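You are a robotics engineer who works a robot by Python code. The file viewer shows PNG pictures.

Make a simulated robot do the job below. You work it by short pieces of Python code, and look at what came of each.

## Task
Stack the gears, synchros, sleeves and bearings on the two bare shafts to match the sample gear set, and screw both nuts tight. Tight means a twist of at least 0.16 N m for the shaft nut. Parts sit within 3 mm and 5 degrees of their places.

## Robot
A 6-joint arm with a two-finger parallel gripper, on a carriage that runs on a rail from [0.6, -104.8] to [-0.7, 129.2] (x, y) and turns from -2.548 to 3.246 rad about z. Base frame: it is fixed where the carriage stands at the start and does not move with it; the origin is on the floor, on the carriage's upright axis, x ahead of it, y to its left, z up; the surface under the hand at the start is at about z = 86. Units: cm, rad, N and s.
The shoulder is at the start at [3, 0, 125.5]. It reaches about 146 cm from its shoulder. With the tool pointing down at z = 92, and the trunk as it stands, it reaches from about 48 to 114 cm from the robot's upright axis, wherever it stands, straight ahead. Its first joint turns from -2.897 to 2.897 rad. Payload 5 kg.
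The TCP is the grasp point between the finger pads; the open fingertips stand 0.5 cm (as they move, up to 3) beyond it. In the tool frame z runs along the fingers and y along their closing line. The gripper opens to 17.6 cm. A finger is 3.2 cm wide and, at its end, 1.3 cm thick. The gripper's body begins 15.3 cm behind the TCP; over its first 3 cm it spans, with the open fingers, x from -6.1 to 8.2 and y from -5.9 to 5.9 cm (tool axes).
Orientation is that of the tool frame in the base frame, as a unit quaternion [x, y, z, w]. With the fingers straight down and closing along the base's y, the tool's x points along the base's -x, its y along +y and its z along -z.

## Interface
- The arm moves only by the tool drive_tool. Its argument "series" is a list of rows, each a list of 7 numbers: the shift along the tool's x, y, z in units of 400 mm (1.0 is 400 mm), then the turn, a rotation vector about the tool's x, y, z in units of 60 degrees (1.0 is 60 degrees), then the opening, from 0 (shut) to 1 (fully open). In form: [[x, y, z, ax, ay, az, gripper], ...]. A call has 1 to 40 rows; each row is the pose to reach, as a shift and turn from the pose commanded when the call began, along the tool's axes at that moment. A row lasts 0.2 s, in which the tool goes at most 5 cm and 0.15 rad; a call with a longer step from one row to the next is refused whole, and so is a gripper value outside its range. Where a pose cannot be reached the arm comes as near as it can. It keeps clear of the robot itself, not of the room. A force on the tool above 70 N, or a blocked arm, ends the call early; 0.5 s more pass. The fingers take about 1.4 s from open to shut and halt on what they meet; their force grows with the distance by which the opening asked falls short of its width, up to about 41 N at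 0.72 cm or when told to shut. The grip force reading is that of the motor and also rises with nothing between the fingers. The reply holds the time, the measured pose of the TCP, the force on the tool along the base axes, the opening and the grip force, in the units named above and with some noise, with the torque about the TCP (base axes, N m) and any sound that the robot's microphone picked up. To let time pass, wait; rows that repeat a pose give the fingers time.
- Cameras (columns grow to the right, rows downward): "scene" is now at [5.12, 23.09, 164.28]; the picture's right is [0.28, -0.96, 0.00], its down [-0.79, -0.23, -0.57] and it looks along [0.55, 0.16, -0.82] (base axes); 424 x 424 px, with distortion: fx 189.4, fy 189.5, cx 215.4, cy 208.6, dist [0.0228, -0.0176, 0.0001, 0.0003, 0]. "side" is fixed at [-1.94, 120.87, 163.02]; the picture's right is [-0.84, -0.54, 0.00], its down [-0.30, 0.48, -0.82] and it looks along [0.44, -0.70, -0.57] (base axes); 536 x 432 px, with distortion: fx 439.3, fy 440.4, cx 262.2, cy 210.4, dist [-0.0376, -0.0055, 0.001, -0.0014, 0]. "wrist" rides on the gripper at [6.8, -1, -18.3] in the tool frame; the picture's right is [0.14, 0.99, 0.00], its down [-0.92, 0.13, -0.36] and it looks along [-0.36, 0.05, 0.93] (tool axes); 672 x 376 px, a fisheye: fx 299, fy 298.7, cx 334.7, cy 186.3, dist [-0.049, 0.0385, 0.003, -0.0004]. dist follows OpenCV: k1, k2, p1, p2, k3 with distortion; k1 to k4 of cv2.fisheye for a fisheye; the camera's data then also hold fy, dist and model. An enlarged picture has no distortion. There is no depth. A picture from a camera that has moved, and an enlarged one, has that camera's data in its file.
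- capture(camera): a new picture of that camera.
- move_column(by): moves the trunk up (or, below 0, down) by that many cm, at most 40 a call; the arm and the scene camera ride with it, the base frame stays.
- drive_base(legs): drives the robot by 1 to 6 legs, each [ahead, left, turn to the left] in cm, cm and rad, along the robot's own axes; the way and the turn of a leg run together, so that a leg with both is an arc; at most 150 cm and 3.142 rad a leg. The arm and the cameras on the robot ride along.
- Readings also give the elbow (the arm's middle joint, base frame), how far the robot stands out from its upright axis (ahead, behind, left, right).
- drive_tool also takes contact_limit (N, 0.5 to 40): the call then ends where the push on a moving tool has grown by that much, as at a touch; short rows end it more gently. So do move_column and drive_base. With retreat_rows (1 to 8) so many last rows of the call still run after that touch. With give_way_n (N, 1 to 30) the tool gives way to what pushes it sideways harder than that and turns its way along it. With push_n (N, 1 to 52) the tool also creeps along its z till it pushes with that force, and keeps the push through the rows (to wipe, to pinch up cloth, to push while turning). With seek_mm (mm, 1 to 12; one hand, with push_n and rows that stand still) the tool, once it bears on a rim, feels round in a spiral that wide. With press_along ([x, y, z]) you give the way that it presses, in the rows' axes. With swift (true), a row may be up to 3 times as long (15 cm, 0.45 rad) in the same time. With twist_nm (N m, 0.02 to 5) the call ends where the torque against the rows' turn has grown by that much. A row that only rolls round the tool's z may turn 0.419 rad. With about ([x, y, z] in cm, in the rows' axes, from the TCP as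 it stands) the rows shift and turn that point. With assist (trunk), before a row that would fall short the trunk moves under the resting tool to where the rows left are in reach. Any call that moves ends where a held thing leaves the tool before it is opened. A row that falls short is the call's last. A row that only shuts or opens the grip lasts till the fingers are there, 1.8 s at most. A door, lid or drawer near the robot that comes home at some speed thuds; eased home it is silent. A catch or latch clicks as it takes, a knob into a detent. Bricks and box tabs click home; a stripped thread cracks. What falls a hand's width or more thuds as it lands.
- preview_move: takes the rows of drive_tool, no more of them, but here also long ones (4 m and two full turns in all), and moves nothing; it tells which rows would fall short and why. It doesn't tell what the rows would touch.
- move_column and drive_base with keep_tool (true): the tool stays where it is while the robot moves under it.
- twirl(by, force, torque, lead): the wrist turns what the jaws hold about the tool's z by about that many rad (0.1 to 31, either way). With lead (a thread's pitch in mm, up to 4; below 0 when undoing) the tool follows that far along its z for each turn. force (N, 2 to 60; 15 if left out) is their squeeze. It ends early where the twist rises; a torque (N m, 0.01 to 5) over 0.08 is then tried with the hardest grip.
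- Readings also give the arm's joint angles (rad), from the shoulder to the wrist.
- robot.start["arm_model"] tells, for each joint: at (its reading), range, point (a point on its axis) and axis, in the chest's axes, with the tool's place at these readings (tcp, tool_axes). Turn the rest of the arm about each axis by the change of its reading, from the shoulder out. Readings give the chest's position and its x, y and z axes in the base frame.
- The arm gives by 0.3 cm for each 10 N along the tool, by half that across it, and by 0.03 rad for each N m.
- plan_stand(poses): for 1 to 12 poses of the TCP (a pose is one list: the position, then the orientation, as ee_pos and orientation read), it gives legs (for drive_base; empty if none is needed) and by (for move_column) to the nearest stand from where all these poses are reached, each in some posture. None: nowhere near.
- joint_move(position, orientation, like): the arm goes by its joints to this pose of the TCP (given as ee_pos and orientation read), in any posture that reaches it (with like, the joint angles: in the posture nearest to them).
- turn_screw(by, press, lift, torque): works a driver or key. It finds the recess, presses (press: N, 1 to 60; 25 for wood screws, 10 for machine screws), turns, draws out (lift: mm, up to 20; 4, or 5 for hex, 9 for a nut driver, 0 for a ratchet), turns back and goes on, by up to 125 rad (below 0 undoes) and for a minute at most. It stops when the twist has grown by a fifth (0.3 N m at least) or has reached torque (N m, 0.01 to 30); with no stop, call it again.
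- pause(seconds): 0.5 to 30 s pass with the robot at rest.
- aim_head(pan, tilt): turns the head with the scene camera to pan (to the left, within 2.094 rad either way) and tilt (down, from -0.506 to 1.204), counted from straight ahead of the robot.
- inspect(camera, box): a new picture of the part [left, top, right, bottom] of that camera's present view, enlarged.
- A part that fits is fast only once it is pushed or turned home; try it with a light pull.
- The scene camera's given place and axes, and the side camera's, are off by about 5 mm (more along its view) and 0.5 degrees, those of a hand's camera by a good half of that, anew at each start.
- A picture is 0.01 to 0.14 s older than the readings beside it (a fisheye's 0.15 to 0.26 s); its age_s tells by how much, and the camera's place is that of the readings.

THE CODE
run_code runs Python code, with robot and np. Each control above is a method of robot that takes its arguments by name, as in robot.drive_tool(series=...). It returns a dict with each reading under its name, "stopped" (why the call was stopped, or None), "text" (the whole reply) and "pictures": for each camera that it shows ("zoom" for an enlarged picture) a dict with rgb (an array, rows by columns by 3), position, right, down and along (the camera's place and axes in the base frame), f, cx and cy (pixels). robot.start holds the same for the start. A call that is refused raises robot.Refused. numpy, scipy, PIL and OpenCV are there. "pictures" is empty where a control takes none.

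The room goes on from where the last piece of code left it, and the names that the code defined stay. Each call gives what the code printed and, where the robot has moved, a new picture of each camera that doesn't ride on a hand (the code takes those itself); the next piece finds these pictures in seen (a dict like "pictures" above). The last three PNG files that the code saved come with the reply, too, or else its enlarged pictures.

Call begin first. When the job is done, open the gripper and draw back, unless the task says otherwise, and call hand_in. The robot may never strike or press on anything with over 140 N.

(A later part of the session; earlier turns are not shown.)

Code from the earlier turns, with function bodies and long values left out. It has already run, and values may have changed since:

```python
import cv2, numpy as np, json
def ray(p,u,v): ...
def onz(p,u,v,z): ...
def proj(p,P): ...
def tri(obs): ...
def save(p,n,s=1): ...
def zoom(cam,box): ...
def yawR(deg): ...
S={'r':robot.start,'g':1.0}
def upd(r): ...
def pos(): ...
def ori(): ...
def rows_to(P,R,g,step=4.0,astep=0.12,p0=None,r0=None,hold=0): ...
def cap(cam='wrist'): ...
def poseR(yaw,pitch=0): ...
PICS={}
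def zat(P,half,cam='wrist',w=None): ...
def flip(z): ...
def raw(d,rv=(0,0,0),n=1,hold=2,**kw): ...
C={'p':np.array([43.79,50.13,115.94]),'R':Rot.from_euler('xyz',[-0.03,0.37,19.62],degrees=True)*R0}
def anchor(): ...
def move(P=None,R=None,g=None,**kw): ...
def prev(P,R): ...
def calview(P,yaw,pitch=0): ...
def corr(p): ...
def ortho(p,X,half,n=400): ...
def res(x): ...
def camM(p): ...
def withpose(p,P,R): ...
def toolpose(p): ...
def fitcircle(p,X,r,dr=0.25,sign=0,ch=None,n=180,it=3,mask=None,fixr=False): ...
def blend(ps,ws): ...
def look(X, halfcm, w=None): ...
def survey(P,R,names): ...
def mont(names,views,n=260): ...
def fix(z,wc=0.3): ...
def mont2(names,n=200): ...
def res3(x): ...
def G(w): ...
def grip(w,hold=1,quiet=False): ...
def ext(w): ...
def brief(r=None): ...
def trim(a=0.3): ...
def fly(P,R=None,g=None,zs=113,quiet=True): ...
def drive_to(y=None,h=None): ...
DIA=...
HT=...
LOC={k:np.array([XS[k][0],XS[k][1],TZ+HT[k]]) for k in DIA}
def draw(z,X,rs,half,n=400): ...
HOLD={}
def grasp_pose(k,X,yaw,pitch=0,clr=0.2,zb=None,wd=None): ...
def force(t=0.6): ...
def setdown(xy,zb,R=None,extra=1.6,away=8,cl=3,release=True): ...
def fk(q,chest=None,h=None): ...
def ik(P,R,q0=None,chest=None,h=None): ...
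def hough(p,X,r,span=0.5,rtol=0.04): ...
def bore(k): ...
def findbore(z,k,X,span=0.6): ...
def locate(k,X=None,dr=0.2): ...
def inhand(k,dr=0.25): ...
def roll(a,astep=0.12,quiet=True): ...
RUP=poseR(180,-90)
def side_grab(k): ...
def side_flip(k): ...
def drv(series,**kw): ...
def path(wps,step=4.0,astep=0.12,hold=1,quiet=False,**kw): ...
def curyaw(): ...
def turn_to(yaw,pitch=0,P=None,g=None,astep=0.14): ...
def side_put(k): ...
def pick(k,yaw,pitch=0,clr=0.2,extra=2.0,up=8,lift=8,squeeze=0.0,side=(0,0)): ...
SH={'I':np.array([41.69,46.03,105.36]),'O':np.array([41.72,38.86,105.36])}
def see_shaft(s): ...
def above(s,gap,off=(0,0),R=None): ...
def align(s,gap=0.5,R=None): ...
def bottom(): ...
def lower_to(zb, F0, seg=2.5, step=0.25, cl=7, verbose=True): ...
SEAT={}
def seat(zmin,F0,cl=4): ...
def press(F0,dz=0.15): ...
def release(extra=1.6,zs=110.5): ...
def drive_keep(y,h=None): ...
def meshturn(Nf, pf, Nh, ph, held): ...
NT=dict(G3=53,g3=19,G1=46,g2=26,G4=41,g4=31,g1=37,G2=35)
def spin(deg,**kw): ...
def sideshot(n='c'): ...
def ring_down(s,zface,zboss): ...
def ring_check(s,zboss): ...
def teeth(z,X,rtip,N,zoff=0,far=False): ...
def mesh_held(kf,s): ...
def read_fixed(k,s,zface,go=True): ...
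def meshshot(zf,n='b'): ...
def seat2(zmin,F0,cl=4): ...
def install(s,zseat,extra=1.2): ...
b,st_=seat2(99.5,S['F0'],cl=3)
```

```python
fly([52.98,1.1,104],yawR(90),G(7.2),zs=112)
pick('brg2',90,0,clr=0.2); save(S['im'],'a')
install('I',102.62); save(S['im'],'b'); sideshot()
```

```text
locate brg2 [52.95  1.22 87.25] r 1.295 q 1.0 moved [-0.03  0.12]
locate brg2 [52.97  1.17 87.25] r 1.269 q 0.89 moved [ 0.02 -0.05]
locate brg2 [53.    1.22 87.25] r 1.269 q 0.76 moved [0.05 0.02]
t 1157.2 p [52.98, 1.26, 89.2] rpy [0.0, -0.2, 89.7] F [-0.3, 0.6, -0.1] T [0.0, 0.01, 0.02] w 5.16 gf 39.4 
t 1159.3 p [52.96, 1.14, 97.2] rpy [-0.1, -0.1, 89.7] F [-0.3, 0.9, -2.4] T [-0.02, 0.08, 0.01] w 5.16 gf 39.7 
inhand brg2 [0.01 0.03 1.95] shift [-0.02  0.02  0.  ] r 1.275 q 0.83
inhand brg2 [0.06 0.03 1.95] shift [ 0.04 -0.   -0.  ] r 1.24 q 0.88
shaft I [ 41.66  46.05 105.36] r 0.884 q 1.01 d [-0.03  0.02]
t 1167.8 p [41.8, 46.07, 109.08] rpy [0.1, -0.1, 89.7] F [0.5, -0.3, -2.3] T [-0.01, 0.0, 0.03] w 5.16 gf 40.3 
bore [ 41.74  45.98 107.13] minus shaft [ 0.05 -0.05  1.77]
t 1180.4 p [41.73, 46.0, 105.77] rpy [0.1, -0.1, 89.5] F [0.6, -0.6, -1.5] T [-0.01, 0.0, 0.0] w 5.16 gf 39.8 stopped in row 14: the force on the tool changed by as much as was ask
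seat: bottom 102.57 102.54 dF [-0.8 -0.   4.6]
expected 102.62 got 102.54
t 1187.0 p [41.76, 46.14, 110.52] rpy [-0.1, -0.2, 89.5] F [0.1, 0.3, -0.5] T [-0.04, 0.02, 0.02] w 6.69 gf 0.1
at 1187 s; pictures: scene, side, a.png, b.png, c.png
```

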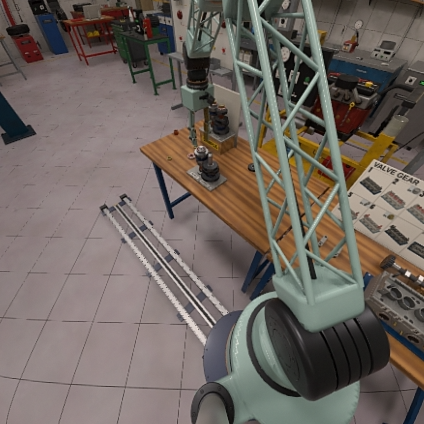

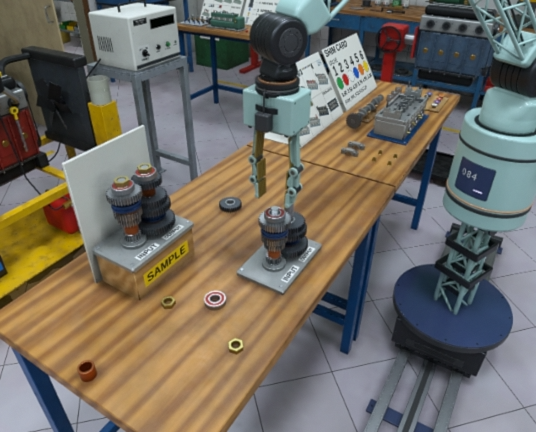

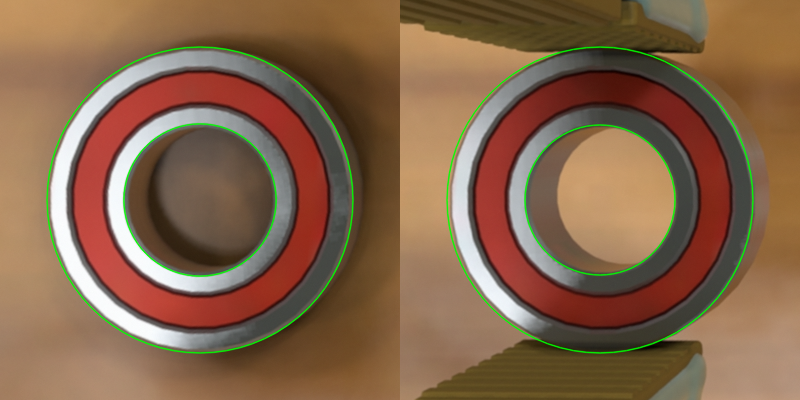

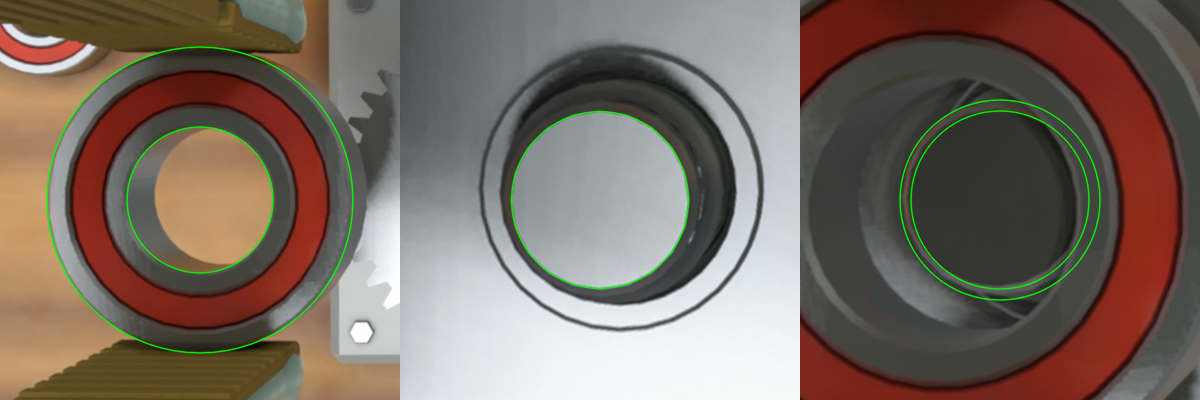

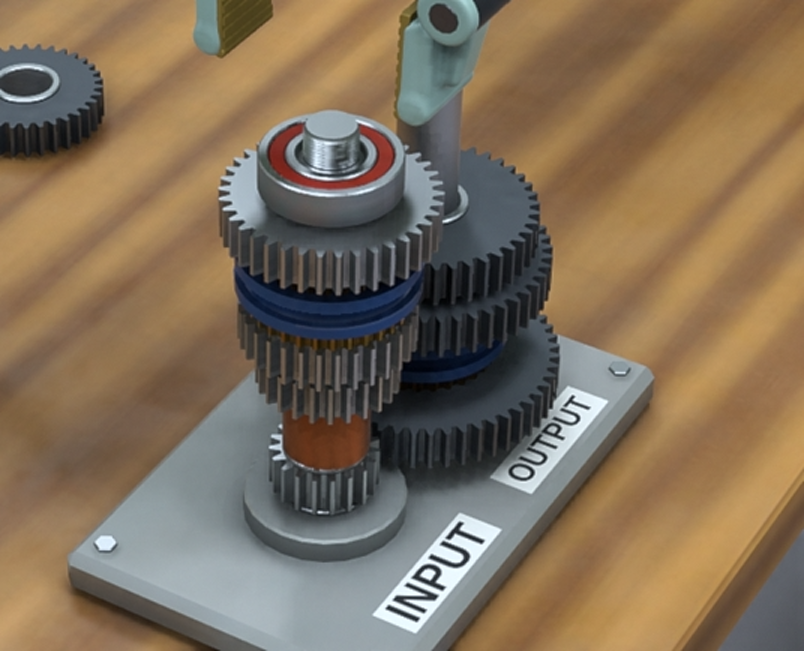

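```python
move([44,52,114],step=3,quiet=True)
drive_keep(8,1.0)
fly([56.8,93.4,106],yawR(90),G(5.5),zs=116)
pick('slv1',90,0,clr=0.6); save(S['im'],'a')
fly([44,55,114],zs=116)
drive_keep(-12,1.0)
install('O',97.7); save(S['im'],'b'); sideshot()
```

```text
t 1198.6 p [44.04, 51.77, 114.07] rpy [-0.2, 0.2, 89.5] F [0.3, 0.1, -0.4] T [0.04, 0.07, 0.0] w 6.69 gf 0.1 
[0.06, 6.99, 125.46] [-0.25, 6.92, 1.003]
locate slv1 [56.75 93.63 89.  ] r 1.279 q 1.01 moved [-0.07  0.21]
locate slv1 [56.86 93.58 89.  ] r 1.277 q 1.01 moved [ 0.12 -0.04]
locate slv1 [56.91 93.55 89.  ] r 1.265 q 1.01 moved [ 0.11 -0.05]
t 1212.6 p [56.94, 93.65, 89.57] rpy [0.0, 0.0, 90.0] F [-0.3, -0.3, -0.2] T [0.02, 0.0, -0.01] w 3.3 gf 40.9 
t 1214.8 p [56.88, 93.6, 97.58] rpy [-0.1, 0.1, 90.0] F [-0.7, 0.3, 0.3] T [-0.04, -0.02, -0.02] w 3.3 gf 40.5 
inhand slv1 [0.   0.   0.59] shift [-0.02 -0.07 -0.  ] r 1.267 q 0.76
t 1223.9 p [44.32, 54.62, 113.84] rpy [0.0, -0.5, 89.7] F [-0.7, 0.0, -0.9] T [0.01, 0.02, 0.0] w 3.3 gf 40.9 
[0.11, -12.17, 125.54] [-0.05, -12.29, 0.998]
inhand slv1 [ 0.03 -0.01  0.59] shift [ 0.03 -0.01 -0.  ] r 1.214 q 0.8
shaft O [ 41.68  38.88 105.36] r 0.885 q 1.01 d [-0.04  0.02]
t 1229.3 p [41.76, 38.82, 109.51] rpy [0.0, -0.5, 89.8] F [-0.3, 0.5, -0.4] T [0.0, 0.01, 0.02] w 3.3 gf 40.4 
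bore [ 41.71  38.86 108.89] minus shaft [-0.01  0.    3.53]
t 1248.5 p [41.61, 38.83, 101.33] rpy [-0.1, -0.4, 89.8] F [-0.4, 0.6, -0.2] T [0.01, -0.02, 0.0] w 3.3 gf 40.2 stopped in row 11: the force on the tool changed by as much as was ask
seat: bottom 97.74 97.74 dF [-0.1 -1.   3.6]
expected 97.7 got 97.74
t 1255.0 p [41.89, 38.82, 110.62] rpy [-0.2, -0.5, 89.8] F [-0.6, 0.6, -0.8] T [-0.05, -0.01, 0.01] w 4.8 gf 0.0
at 1255 s; pictures: scene, side, a.png, b.png, c.png
```

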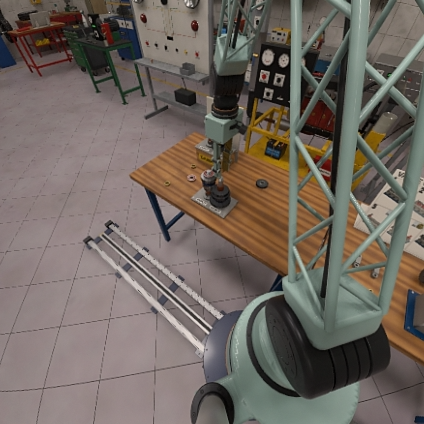

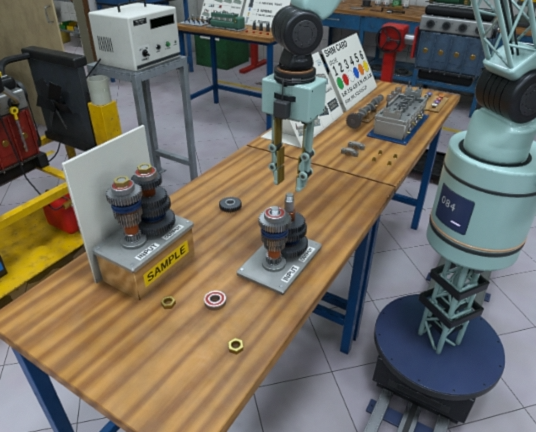

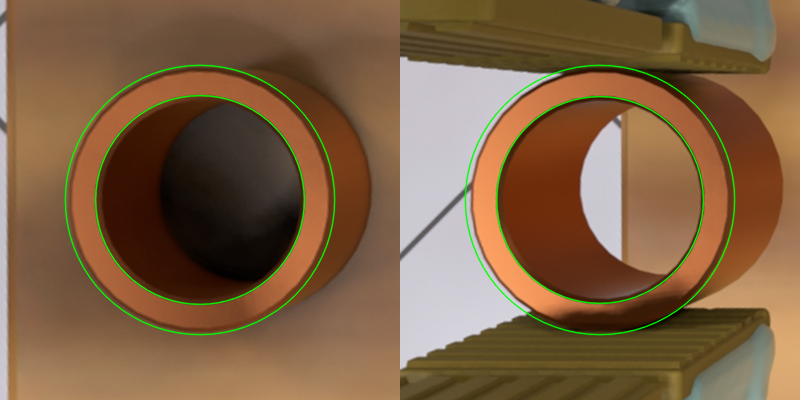

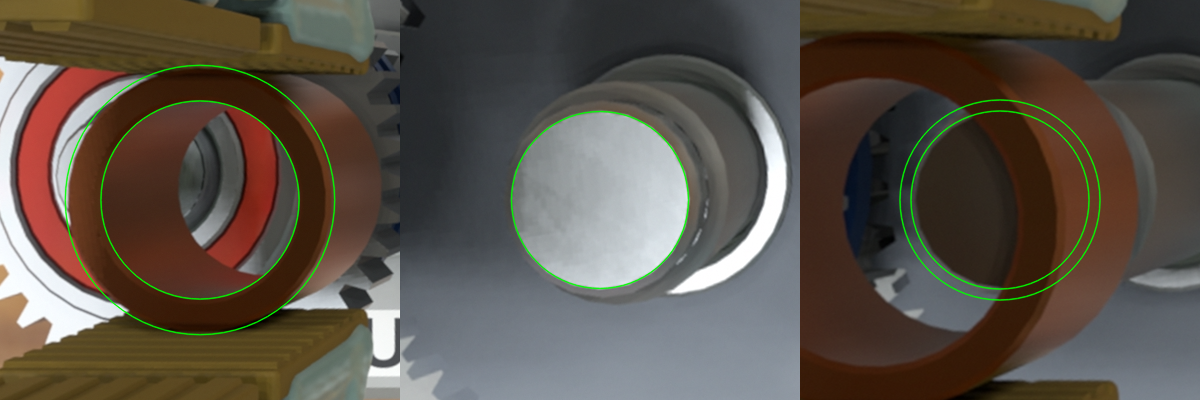

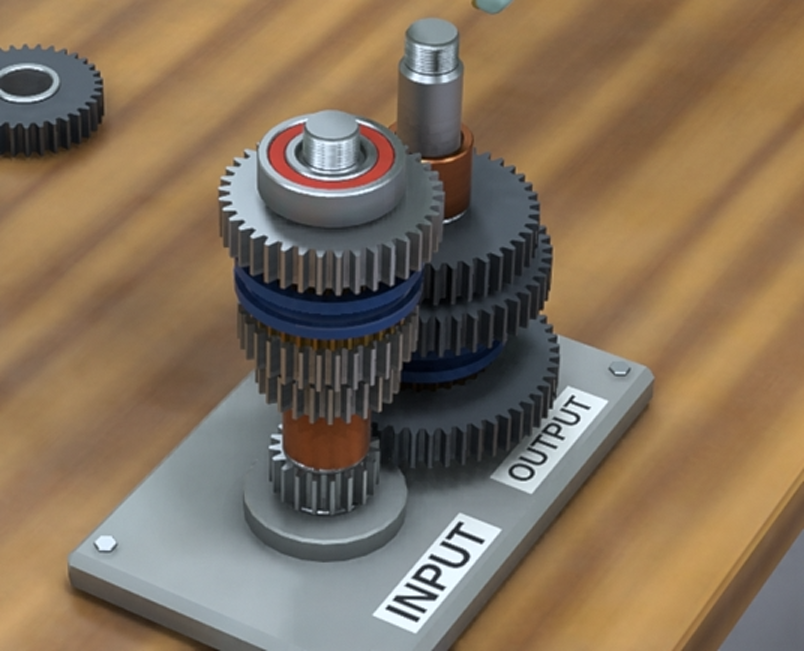

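```python
o1=read_fixed('g1','I',102.42)
fly([68.5,28.09,104],yawR(90),G(9.3),zs=112)
pick('G2',90,0,clr=0.25); save(S['im'],'a')
fly(above('O',3,(0,-8)),zs=112)
o2=mesh_held('g1','O'); save(np.hstack([o1,o2]),'b')
```

```text
teeth N 37 phase deg -0.85 amp [np.float64(0.04), np.float64(1.76), np.float64(3.67)]
locate G2 [68.46 28.15 87.95] r 1.257 q 0.84 moved [-0.04  0.06]
locate G2 [68.43 28.08 87.95] r 1.219 q 0.87 moved [-0.03 -0.07]
locate G2 [68.53 28.16 87.95] r 1.221 q 0.98 moved [0.09 0.05]
t 1269.4 p [68.41, 28.04, 89.29] rpy [0.1, 0.1, 90.2] F [0.1, 0.2, 0.2] T [0.03, 0.0, -0.01] w 6.6 gf 40.1 
t 1271.6 p [68.38, 27.91, 97.15] rpy [0.2, 0.2, 90.2] F [-0.5, 0.7, -3.9] T [0.01, -0.02, -0.01] w 6.6 gf 39.6 
inhand G2 [-0.11  0.01  1.27] shift [-0.07  0.03 -0.  ] r 1.231 q 0.88
inhand G2 [-0.11  0.02  1.27] shift [-0.01  0.   -0.  ] r 1.227 q 0.78
teeth N 35 phase deg -0.81 amp [np.float64(0.84), np.float64(0.99), np.float64(0.97)]
turn 2.2
at 1277 s; pictures: scene, side, a.png, b.png
```

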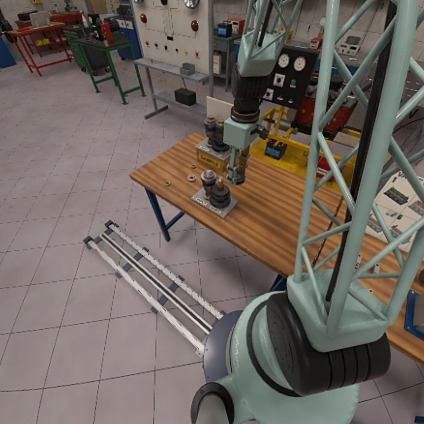

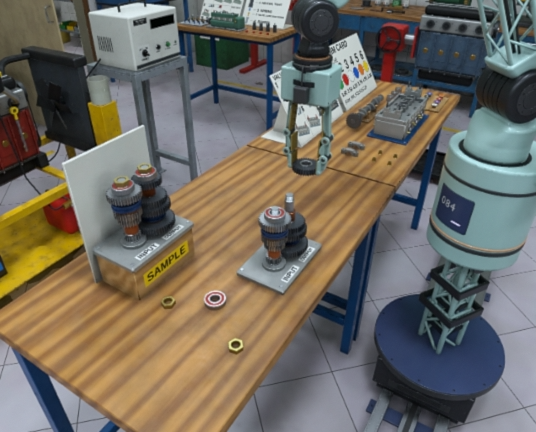

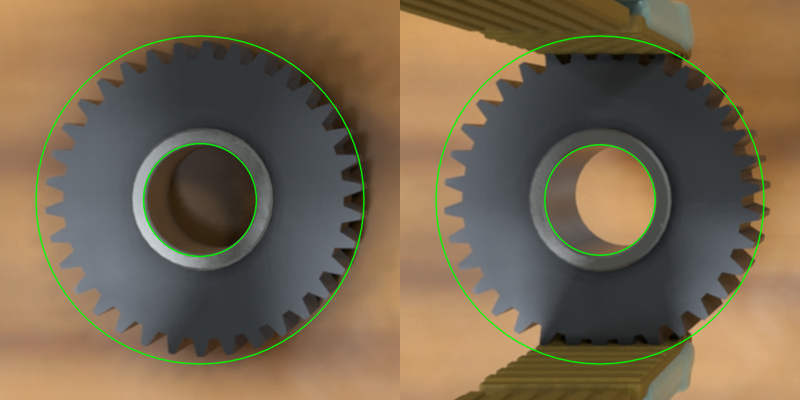

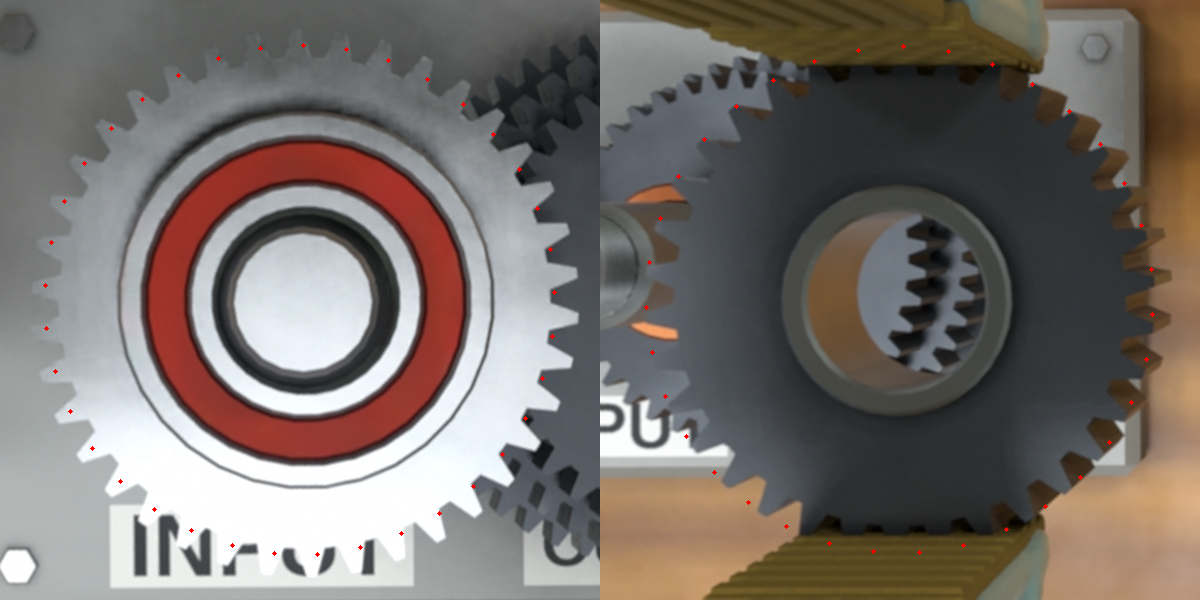

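```python
NT.update(g1=38,G2=34); DIA['G2']=7.05
move([40.7,55,114],yawR(90),hold=3,quiet=True); upd(robot.pause(seconds=0.5)); trim()
o1=read_fixed('g1','I',102.42,go=False)
o2=mesh_held('g1','O'); save(np.hstack([o1,o2]),'a')
install('O',100.62)
meshshot(102.42); sideshot()
```

```text
teeth N 38 phase deg 1.39 amp [np.float64(1.48), np.float64(4.56), np.float64(1.39)]
inhand G2 [-0.16  0.02  1.27] shift [-0.05  0.01 -0.  ] r 1.266 q 0.78
teeth N 34 phase deg -1.58 amp [np.float64(2.78), np.float64(2.85), np.float64(2.12)]
turn -4.75
inhand G2 [-0.11  0.02  1.27] shift [-0.01  0.    0.  ] r 1.227 q 0.72
shaft O [ 41.74  38.86 105.36] r 0.886 q 1.01 d [ 0.02 -0.  ]
t 1285.7 p [41.69, 38.78, 109.01] rpy [0.0, 0.0, 85.4] F [0.5, -0.1, -4.0] T [0.0, 0.01, -0.04] w 6.6 gf 39.3 
bore [ 41.65  38.89 107.72] minus shaft [-0.07  0.03  2.36]
t 1302.7 p [41.73, 38.87, 103.88] rpy [0.0, 0.0, 85.4] F [-0.4, 0.8, -3.7] T [-0.01, -0.06, 0.02] w 6.6 gf 39.8 stopped in row 13: the force on the tool changed by as much as was ask
seat: bottom 100.66 100.66 dF [-0.6  0.1  4.1]
expected 100.62 got 100.66
t 1309.1 p [41.72, 38.74, 110.54] rpy [-0.1, 0.1, 85.4] F [-0.1, -1.2, 0.5] T [-0.01, 0.03, -0.01] w 8.14 gf 0.0
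at 1311 s; pictures: scene, side, a.png, b.png, c.png
```

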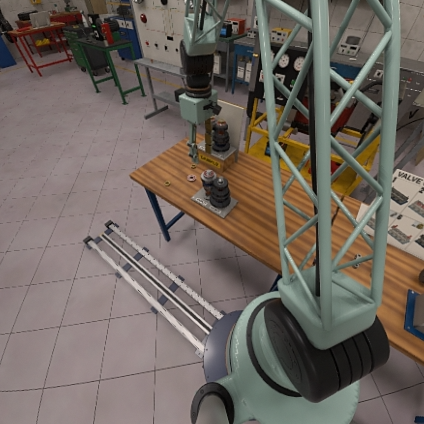

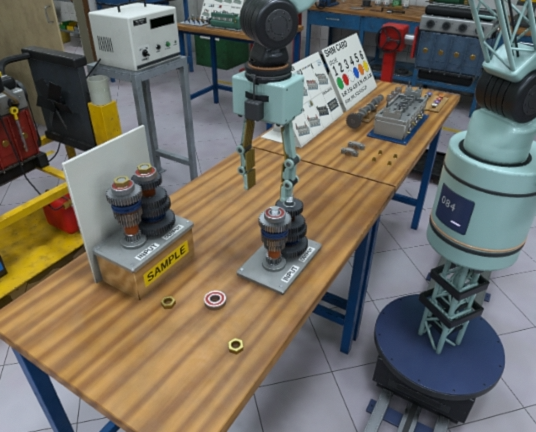

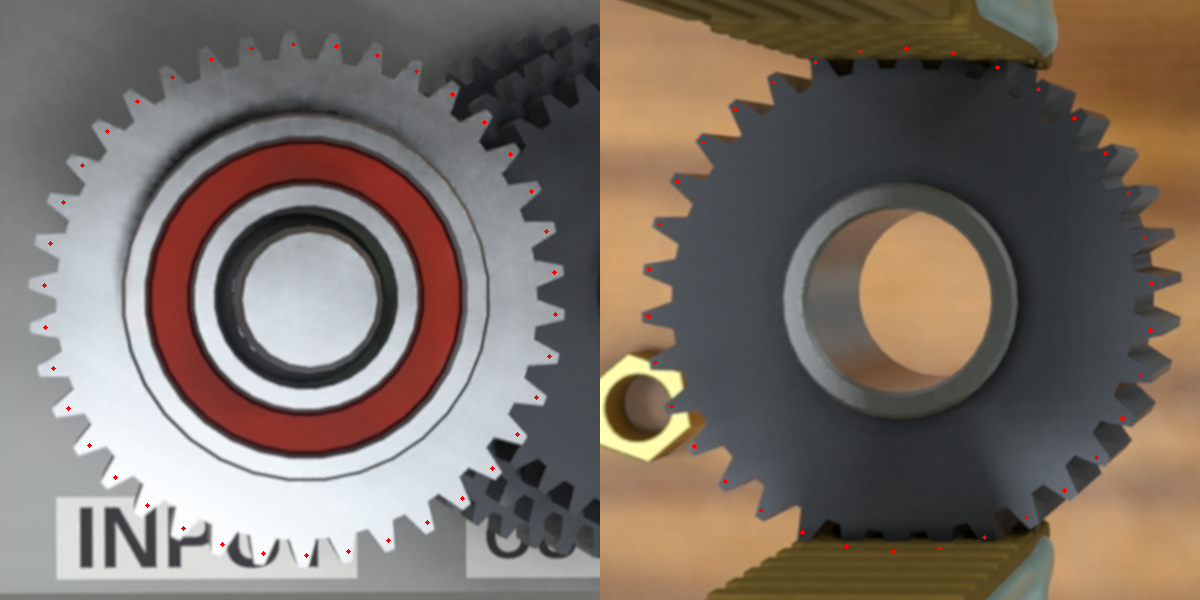

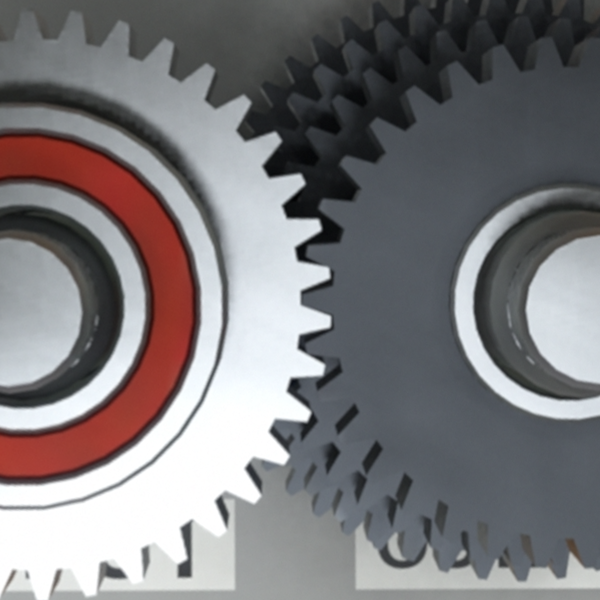

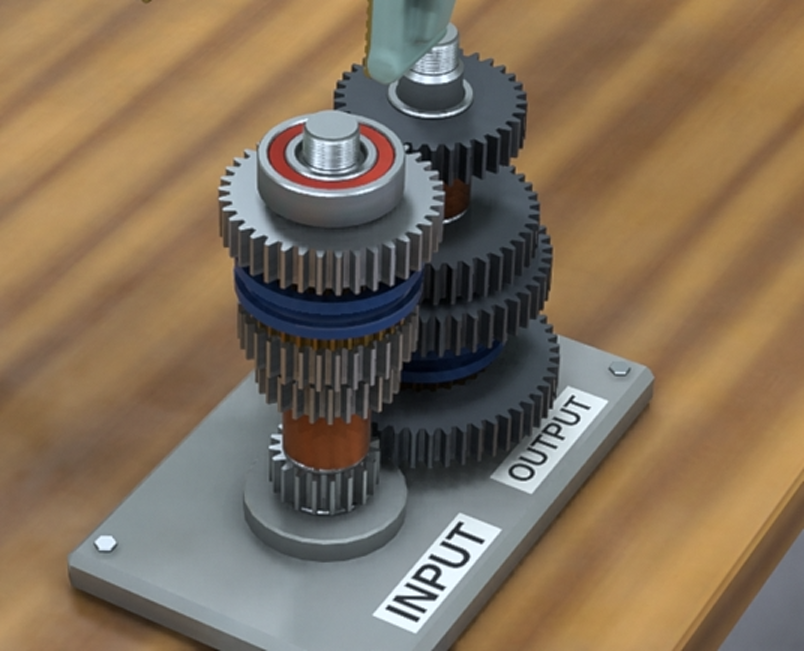

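```python
fly([47.45,63.67,106],yawR(90),G(7.2),zs=113)
pick('brg1',90,0,clr=0.2); save(S['im'],'a')
install('O',102.58); sideshot()
```

```text
locate brg1 [47.41 63.65 87.25] r 1.251 q 0.89 moved [-0.04 -0.03]
locate brg1 [47.46 63.69 87.25] r 1.23 q 0.75 moved [0.06 0.04]
locate brg1 [47.42 63.68 87.25] r 1.27 q 0.89 moved [-0.01  0.01]
t 1321.9 p [47.39, 63.55, 89.15] rpy [0.0, 0.0, 89.9] F [-0.2, 0.5, 0.5] T [0.0, -0.02, 0.0] w 5.16 gf 39.8 
t 1324.1 p [47.41, 63.56, 96.93] rpy [0.0, 0.0, 89.9] F [0.2, -0.4, -1.2] T [0.01, 0.0, 0.03] w 5.16 gf 40.1 
inhand brg1 [-0.15  0.02  1.93] shift [-0.09  0.05 -0.  ] r 1.277 q 0.84
inhand brg1 [-0.54 -0.19  1.93] shift [-0.39 -0.21  0.  ] r 1.183 q 0.43
Traceback (most recent call last):
  File "code71", line 4, in <module>
    install('O',102.58); sideshot()
    ~~~~~~~^^^^^^^^^^^^
  File "code61", line 16, in install
    align(s); im=S['im']
    ~~~~~^^^
  File "code42", line 7, in align
    else: raise RuntimeError('part moved in hand')
          ^^^^^^^^^^^^^^^^^^^^^^^^^^^^^^^^^^^^^^^^
RuntimeError: part moved in hand
at 1329 s; pictures: scene, side, a.png
```

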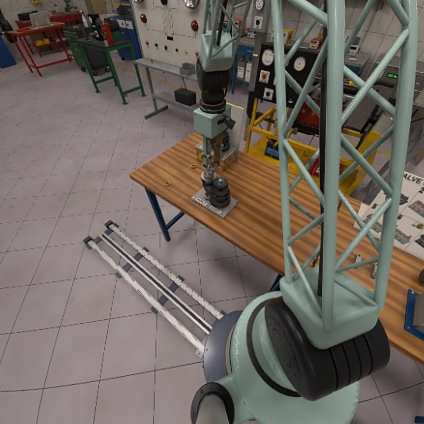

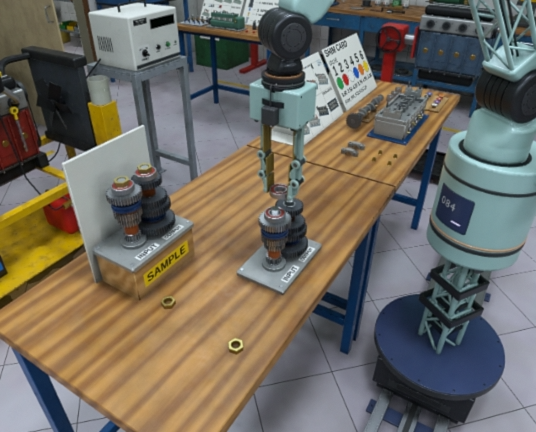

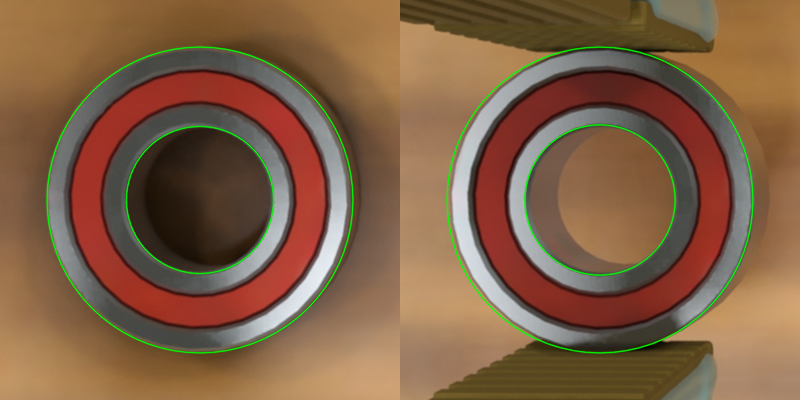

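```python
z=S['z']; B=z['tp']+z['tR'].apply(HOLD['c'])
Xf,r_,q=fitcircle(z,B,2.17,dr=0.15,ch=[1,-0.5,-0.5]); print(z['tR'].inv().apply(Xf-z['tp']).round(2),r_,q,HOLD['c'].round(2))
save(np.hstack([S['im'],draw(z,Xf,[r_,1.27],3.4)]),'a')
```

```text
[-0.1   0.02  1.93] 2.158015245060927 1.0055555555555555 [-0.15  0.02  1.93]
at 1329 s; pictures: a.png
```

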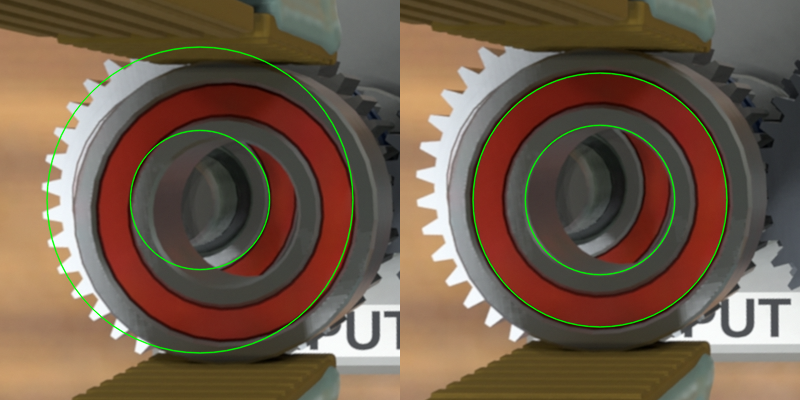

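```python
def findbore(z,k,X,span=0.6):
    if k[:3]=='brg':
        Xf,r_,q=fitcircle(z,X,2.16,dr=0.2,ch=[1,-0.5,-0.5]); return Xf,r_-0.89,q
    Xh,r_=hough(z,X,bore(k),span); return fitcircle(z,Xh,r_,dr=0.06,it=2)
install('O',102.58); sideshot()
move([36,42.5,116],g=1.0,step=3,quiet=True)
for P in ([24,42.5,101],[26,42.5,95]):
    q,e=ik(P,poseR(180,-70),[0,0.9,0,2,-1.5,1.5,0]); print(q.round(2),round(e,2))
    q,e=ik(P,poseR(0,60),[0,0.9,0,2,-1.5,1.5,2.8]); print(q.round(2),round(e,2))
```

```text
inhand brg1 [-0.1   0.02  1.93] shift [ 0.05 -0.   -0.  ] r 1.269 q 1.01
shaft O [ 41.71  38.89 105.36] r 0.885 q 1.01 d [-0.01  0.03]
t 1333.8 p [41.71, 38.66, 109.08] rpy [0.0, 0.0, 89.9] F [0.4, -0.3, -1.7] T [-0.01, -0.02, -0.03] w 5.16 gf 39.7 
bore [ 41.67  38.78 107.03] minus shaft [-0.05 -0.08  1.67]
t 1345.0 p [41.85, 38.75, 105.78] rpy [0.0, 0.0, 89.9] F [0.6, 0.2, -1.9] T [0.02, 0.0, 0.05] w 5.16 gf 40.7 stopped in row 13: the force on the tool changed by as much as was ask
seat: bottom 102.6 102.57 dF [-0.1  0.4  4. ]
expected 102.58 got 102.57
t 1351.7 p [41.63, 38.62, 110.4] rpy [0.0, 0.0, 89.9] F [0.3, -0.1, -0.7] T [0.01, -0.02, 0.02] w 6.59 gf 0.1 
[-0.75  0.95  0.    2.34 -1.46  1.2   0.16] 0.0
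[-0.7   0.85  0.    2.37 -1.49  1.04  3.23] 0.0
[-0.71  1.06  0.    2.31 -1.52  1.2   0.24] 0.0
[-0.66  0.97  0.    2.35 -1.58  1.04  3.34] 0.0
at 1353 s; pictures: scene, side, c.png
```

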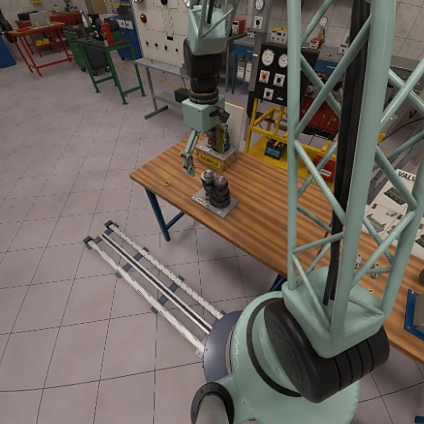

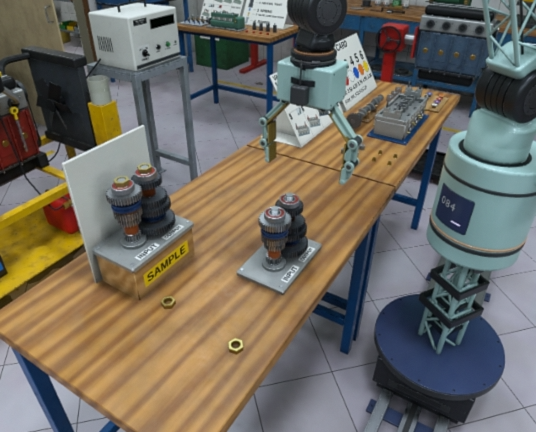

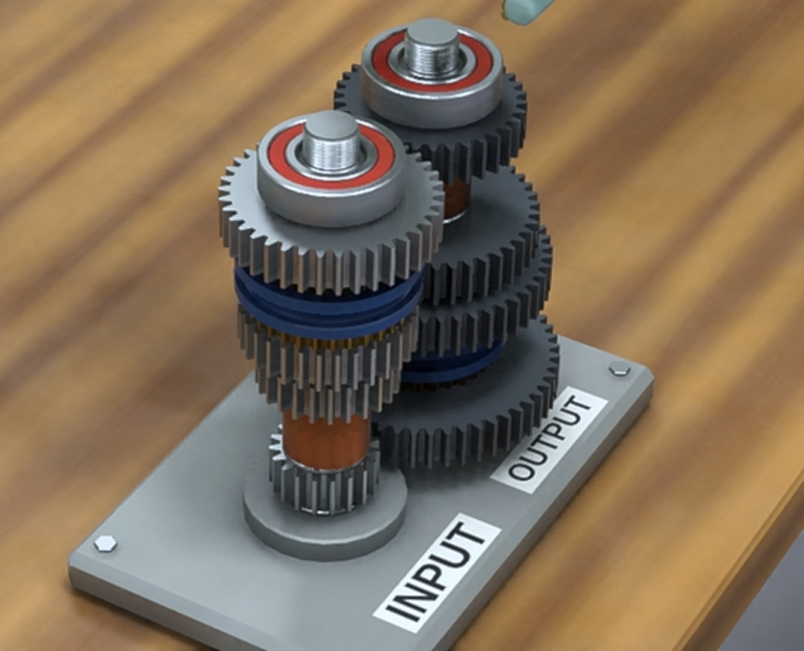

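```python
drive_keep(-16,1.5)
turn_to(180,0,P=[30,42.5,116])
move([24,42.5,108],RUP,astep=0.1); trim()
move([24,42.5,92],RUP,step=2,hold=3); upd(robot.pause(seconds=0.5)); trim()
w=fix(cap()); z=look([41.7,42.4,97],9,w); PICS['mine1']=z; save(z,'a',1.7)
move([24,42.5,98],RUP,step=2,quiet=True); move([32,42.5,98],RUP,step=2,hold=3); upd(robot.pause(seconds=0.5))
w=fix(cap()); zs=[look(SH[s]-[0,0,0.7],1.5,w) for s in 'IO']; save(np.hstack([z['rgb'] for z in zs]),'b')
def front(z,X,half,n=600):
    g=(np.arange(n)-(n-1)/2)*2*half/n
    P=np.stack([np.full((n,n),X[0]),X[1]-g[None,:]+0*g[:,None],X[2]-g[:,None]+0*g[None,:]],-1).reshape(-1,3)
    uv=proj(z,P).astype(np.float32); return cv2.remap(z['rgb'],uv[:,0].reshape(n,n),uv[:,1].reshape(n,n),cv2.INTER_CUBIC)
ims=[front(z,[SH[s][0]-1.0,SH[s][1],104.6],1.5) for z,s in zip(zs,'IO')]; save(np.hstack(ims),'c')
```

```text
t 1358.7 p [35.69, 42.64, 116.07] rpy [0.2, -0.1, 90.3] F [0.5, -0.2, 0.1] T [-0.01, 0.05, -0.01] w 17.56 gf 0.0 
[0.0, -15.97, 125.53] [-0.03, -16.02, 1.512]
t 1365.9 p [23.84, 42.59, 108.08] rpy [-89.9, 89.8, 89.9] F [-0.3, 0.9, -0.9] T [0.03, 0.03, -0.06] w 17.56 gf 0.1 
t 1368.4 p [24.07, 42.37, 91.96] rpy [-90.0, 89.8, 90.0] F [1.0, -0.3, 0.2] T [-0.04, -0.03, 0.0] w 17.56 gf 0.0 
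t 1371.7 p [32.02, 42.3, 98.04] rpy [180.0, 90.0, 0.0] F [0.1, -0.7, 0.7] T [-0.03, -0.04, 0.01] w 17.56 gf 0.1
at 1372 s; pictures: scene, side, a.png, b.png, c.png
```

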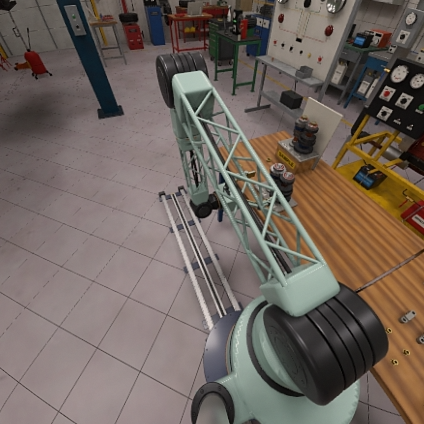

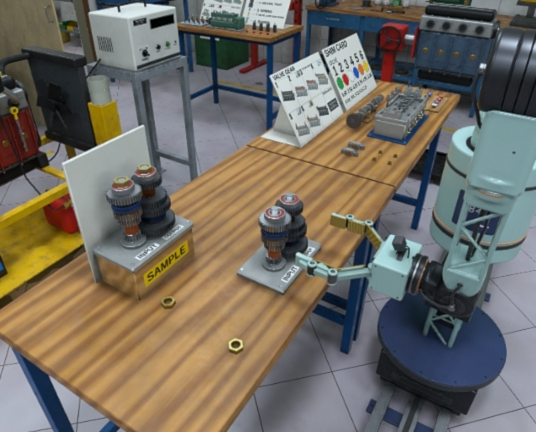

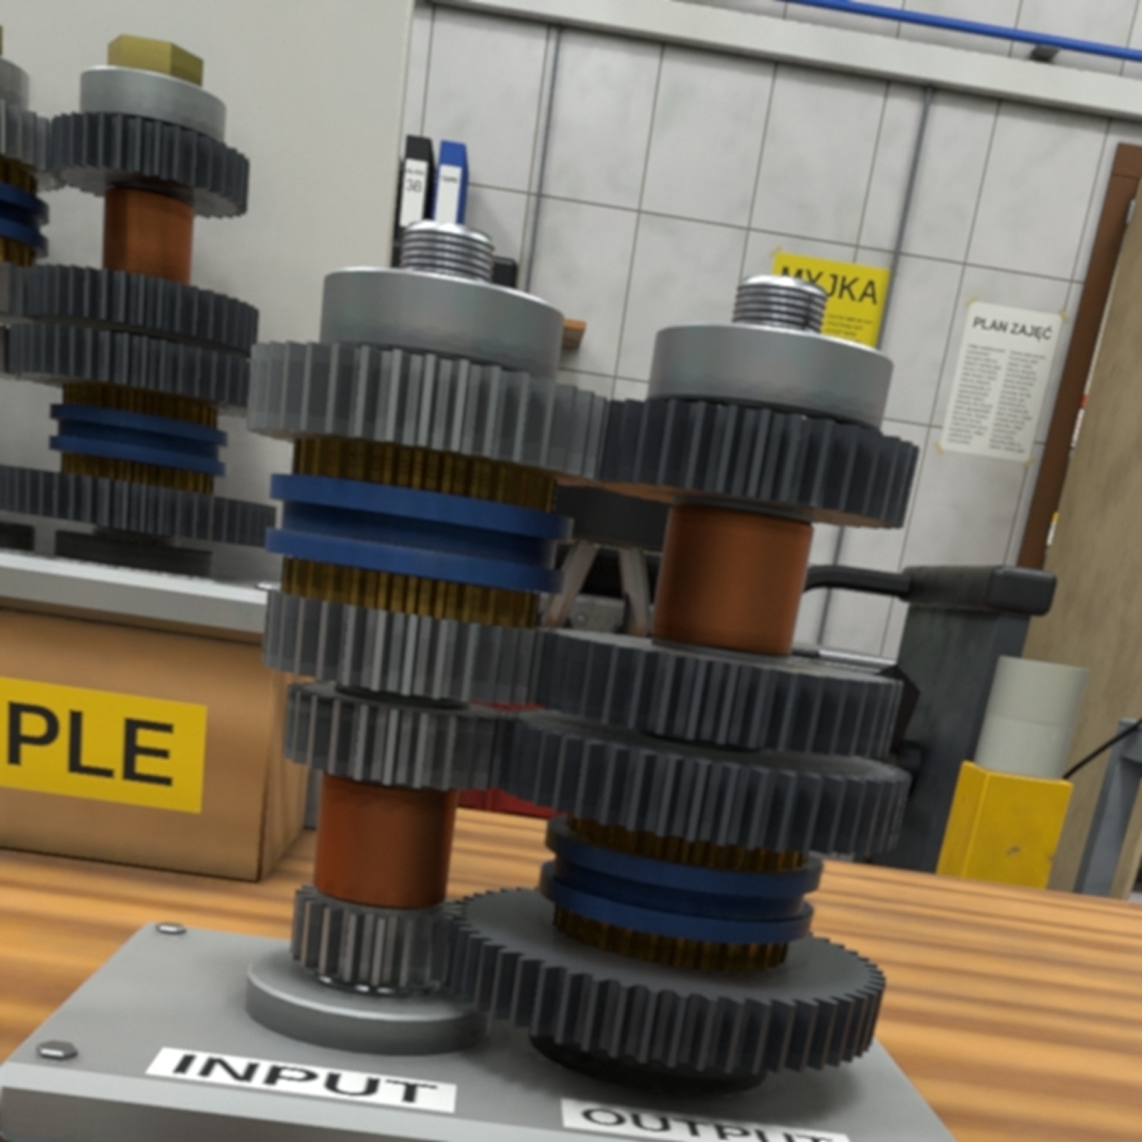

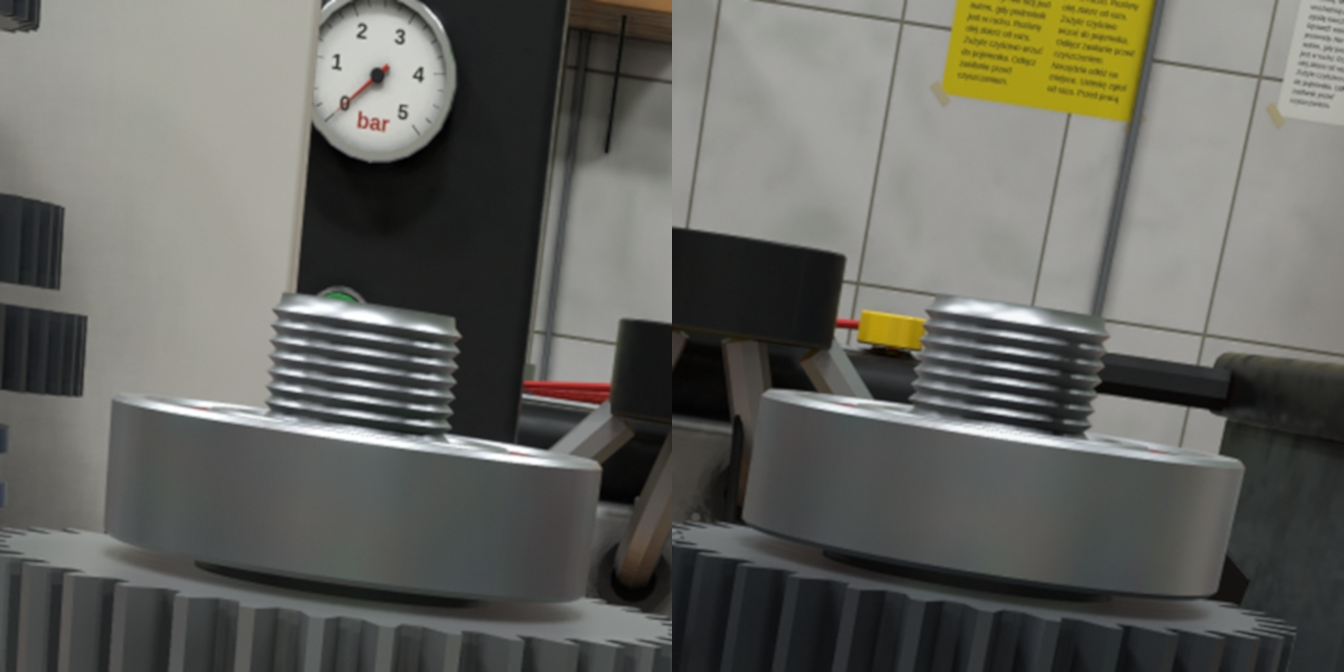

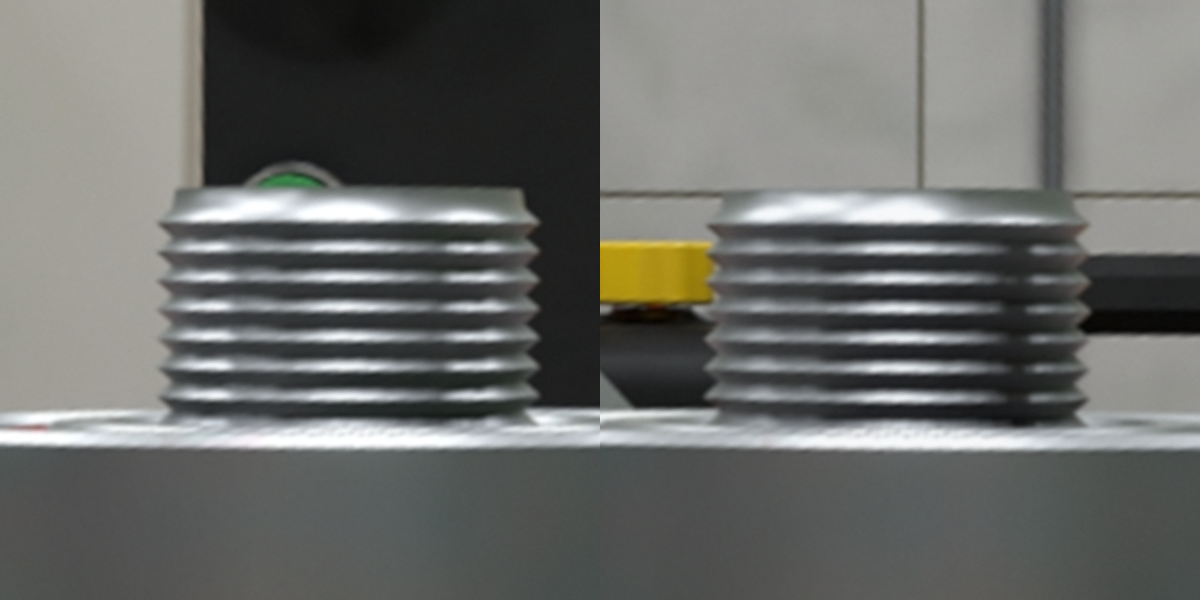

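```python
move([24,42.5,100],RUP,step=2,quiet=True); move([24,42.5,112],RUP,step=2,quiet=True)
move([32,46,117],yawR(180),astep=0.1,hold=2); trim()
turn_to(70,0,P=[36,58,116],g=G(5.5))
drive_keep(-12,1.1)
HT.update(nut1=1.2,nut2=1.2); LOC['nut1'][2]=87.2; LOC['nut2'][2]=87.2
def hexangle(z,X):
    th=np.linspace(0,2*np.pi,720,endpoint=False); best=None; im=cv2.GaussianBlur(z['rgb'],(0,0),1).astype(np.float32)
    for a in np.radians(np.arange(0,60,0.5)):
        sc=0
        for i in range(6):
            n=np.array([np.cos(a+i*np.pi/3),np.sin(a+i*np.pi/3),0]); t=np.array([-n[1],n[0],0]); s=np.linspace(-0.7,0.7,15)[:,None]
            v=[]
            for d in (1.44,1.56):
                uv=proj(z,X+n*d+t*s).astype(np.float32); v.append(cv2.remap(im,uv[None,:,0].copy(),uv[None,:,1].copy(),cv2.INTER_LINEAR)[0])
            sc+=np.minimum(np.linalg.norm(v[0]-v[1],axis=1),60).mean()
        if best is None or sc>best[0]: best=(sc,np.degrees(a))
    return best[1]
fly([35.64,71.98,100],yawR(70),zs=112); upd(robot.pause(seconds=0.5))
LOC['nut1']=locate('nut1'); a=hexangle(S['z'],LOC['nut1']); yaw=a-90; yaw+=60*round((70-yaw)/60); print(a,yaw)
pick('nut1',yaw,0,clr=0.3,extra=2.2); save(S['im'],'a'); save(cap(),'b',1.5)
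```

```text
t 1379.5 p [32.02, 45.85, 116.89] rpy [0.0, -0.2, -180.0] F [0.7, -0.6, 0.1] T [0.0, -0.04, 0.04] w 17.56 gf 0.0 
t 1387.6 p [35.98, 58.14, 115.97] rpy [0.3, -0.0, 70.2] F [-0.4, -0.1, -0.1] T [0.04, 0.04, 0.04] w 5.47 gf 0.0 
[0.03, -12.07, 125.52] [0.06, -12.14, 1.101]
locate nut1 [35.55 71.96 87.2 ] r 1.055 q 0.97 moved [-0.1  -0.02]
39.5 69.5
locate nut1 [35.6  72.01 87.2 ] r 1.051 q 0.92 moved [0.06 0.05]
locate nut1 [35.55 71.98 87.2 ] r 1.051 q 0.78 moved [-0.05 -0.03]
locate nut1 [35.59 71.95 87.2 ] r 1.066 q 0.79 moved [ 0.02 -0.05]
t 1399.6 p [35.52, 72.05, 89.14] rpy [0.1, -0.1, 69.6] F [-0.3, 0.5, 0.1] T [0.0, 0.02, 0.03] w 3.02 gf 40.5 
t 1401.8 p [35.38, 72.06, 97.15] rpy [0.1, 0.1, 69.6] F [0.4, 0.0, -0.4] T [-0.05, 0.01, -0.01] w 3.02 gf 40.3 
inhand nut1 [-0.07  0.03  2.03] shift [-0.08  0.07  0.  ] r 1.075 q 0.81
at 1402 s; pictures: scene, side, a.png, b.png
```

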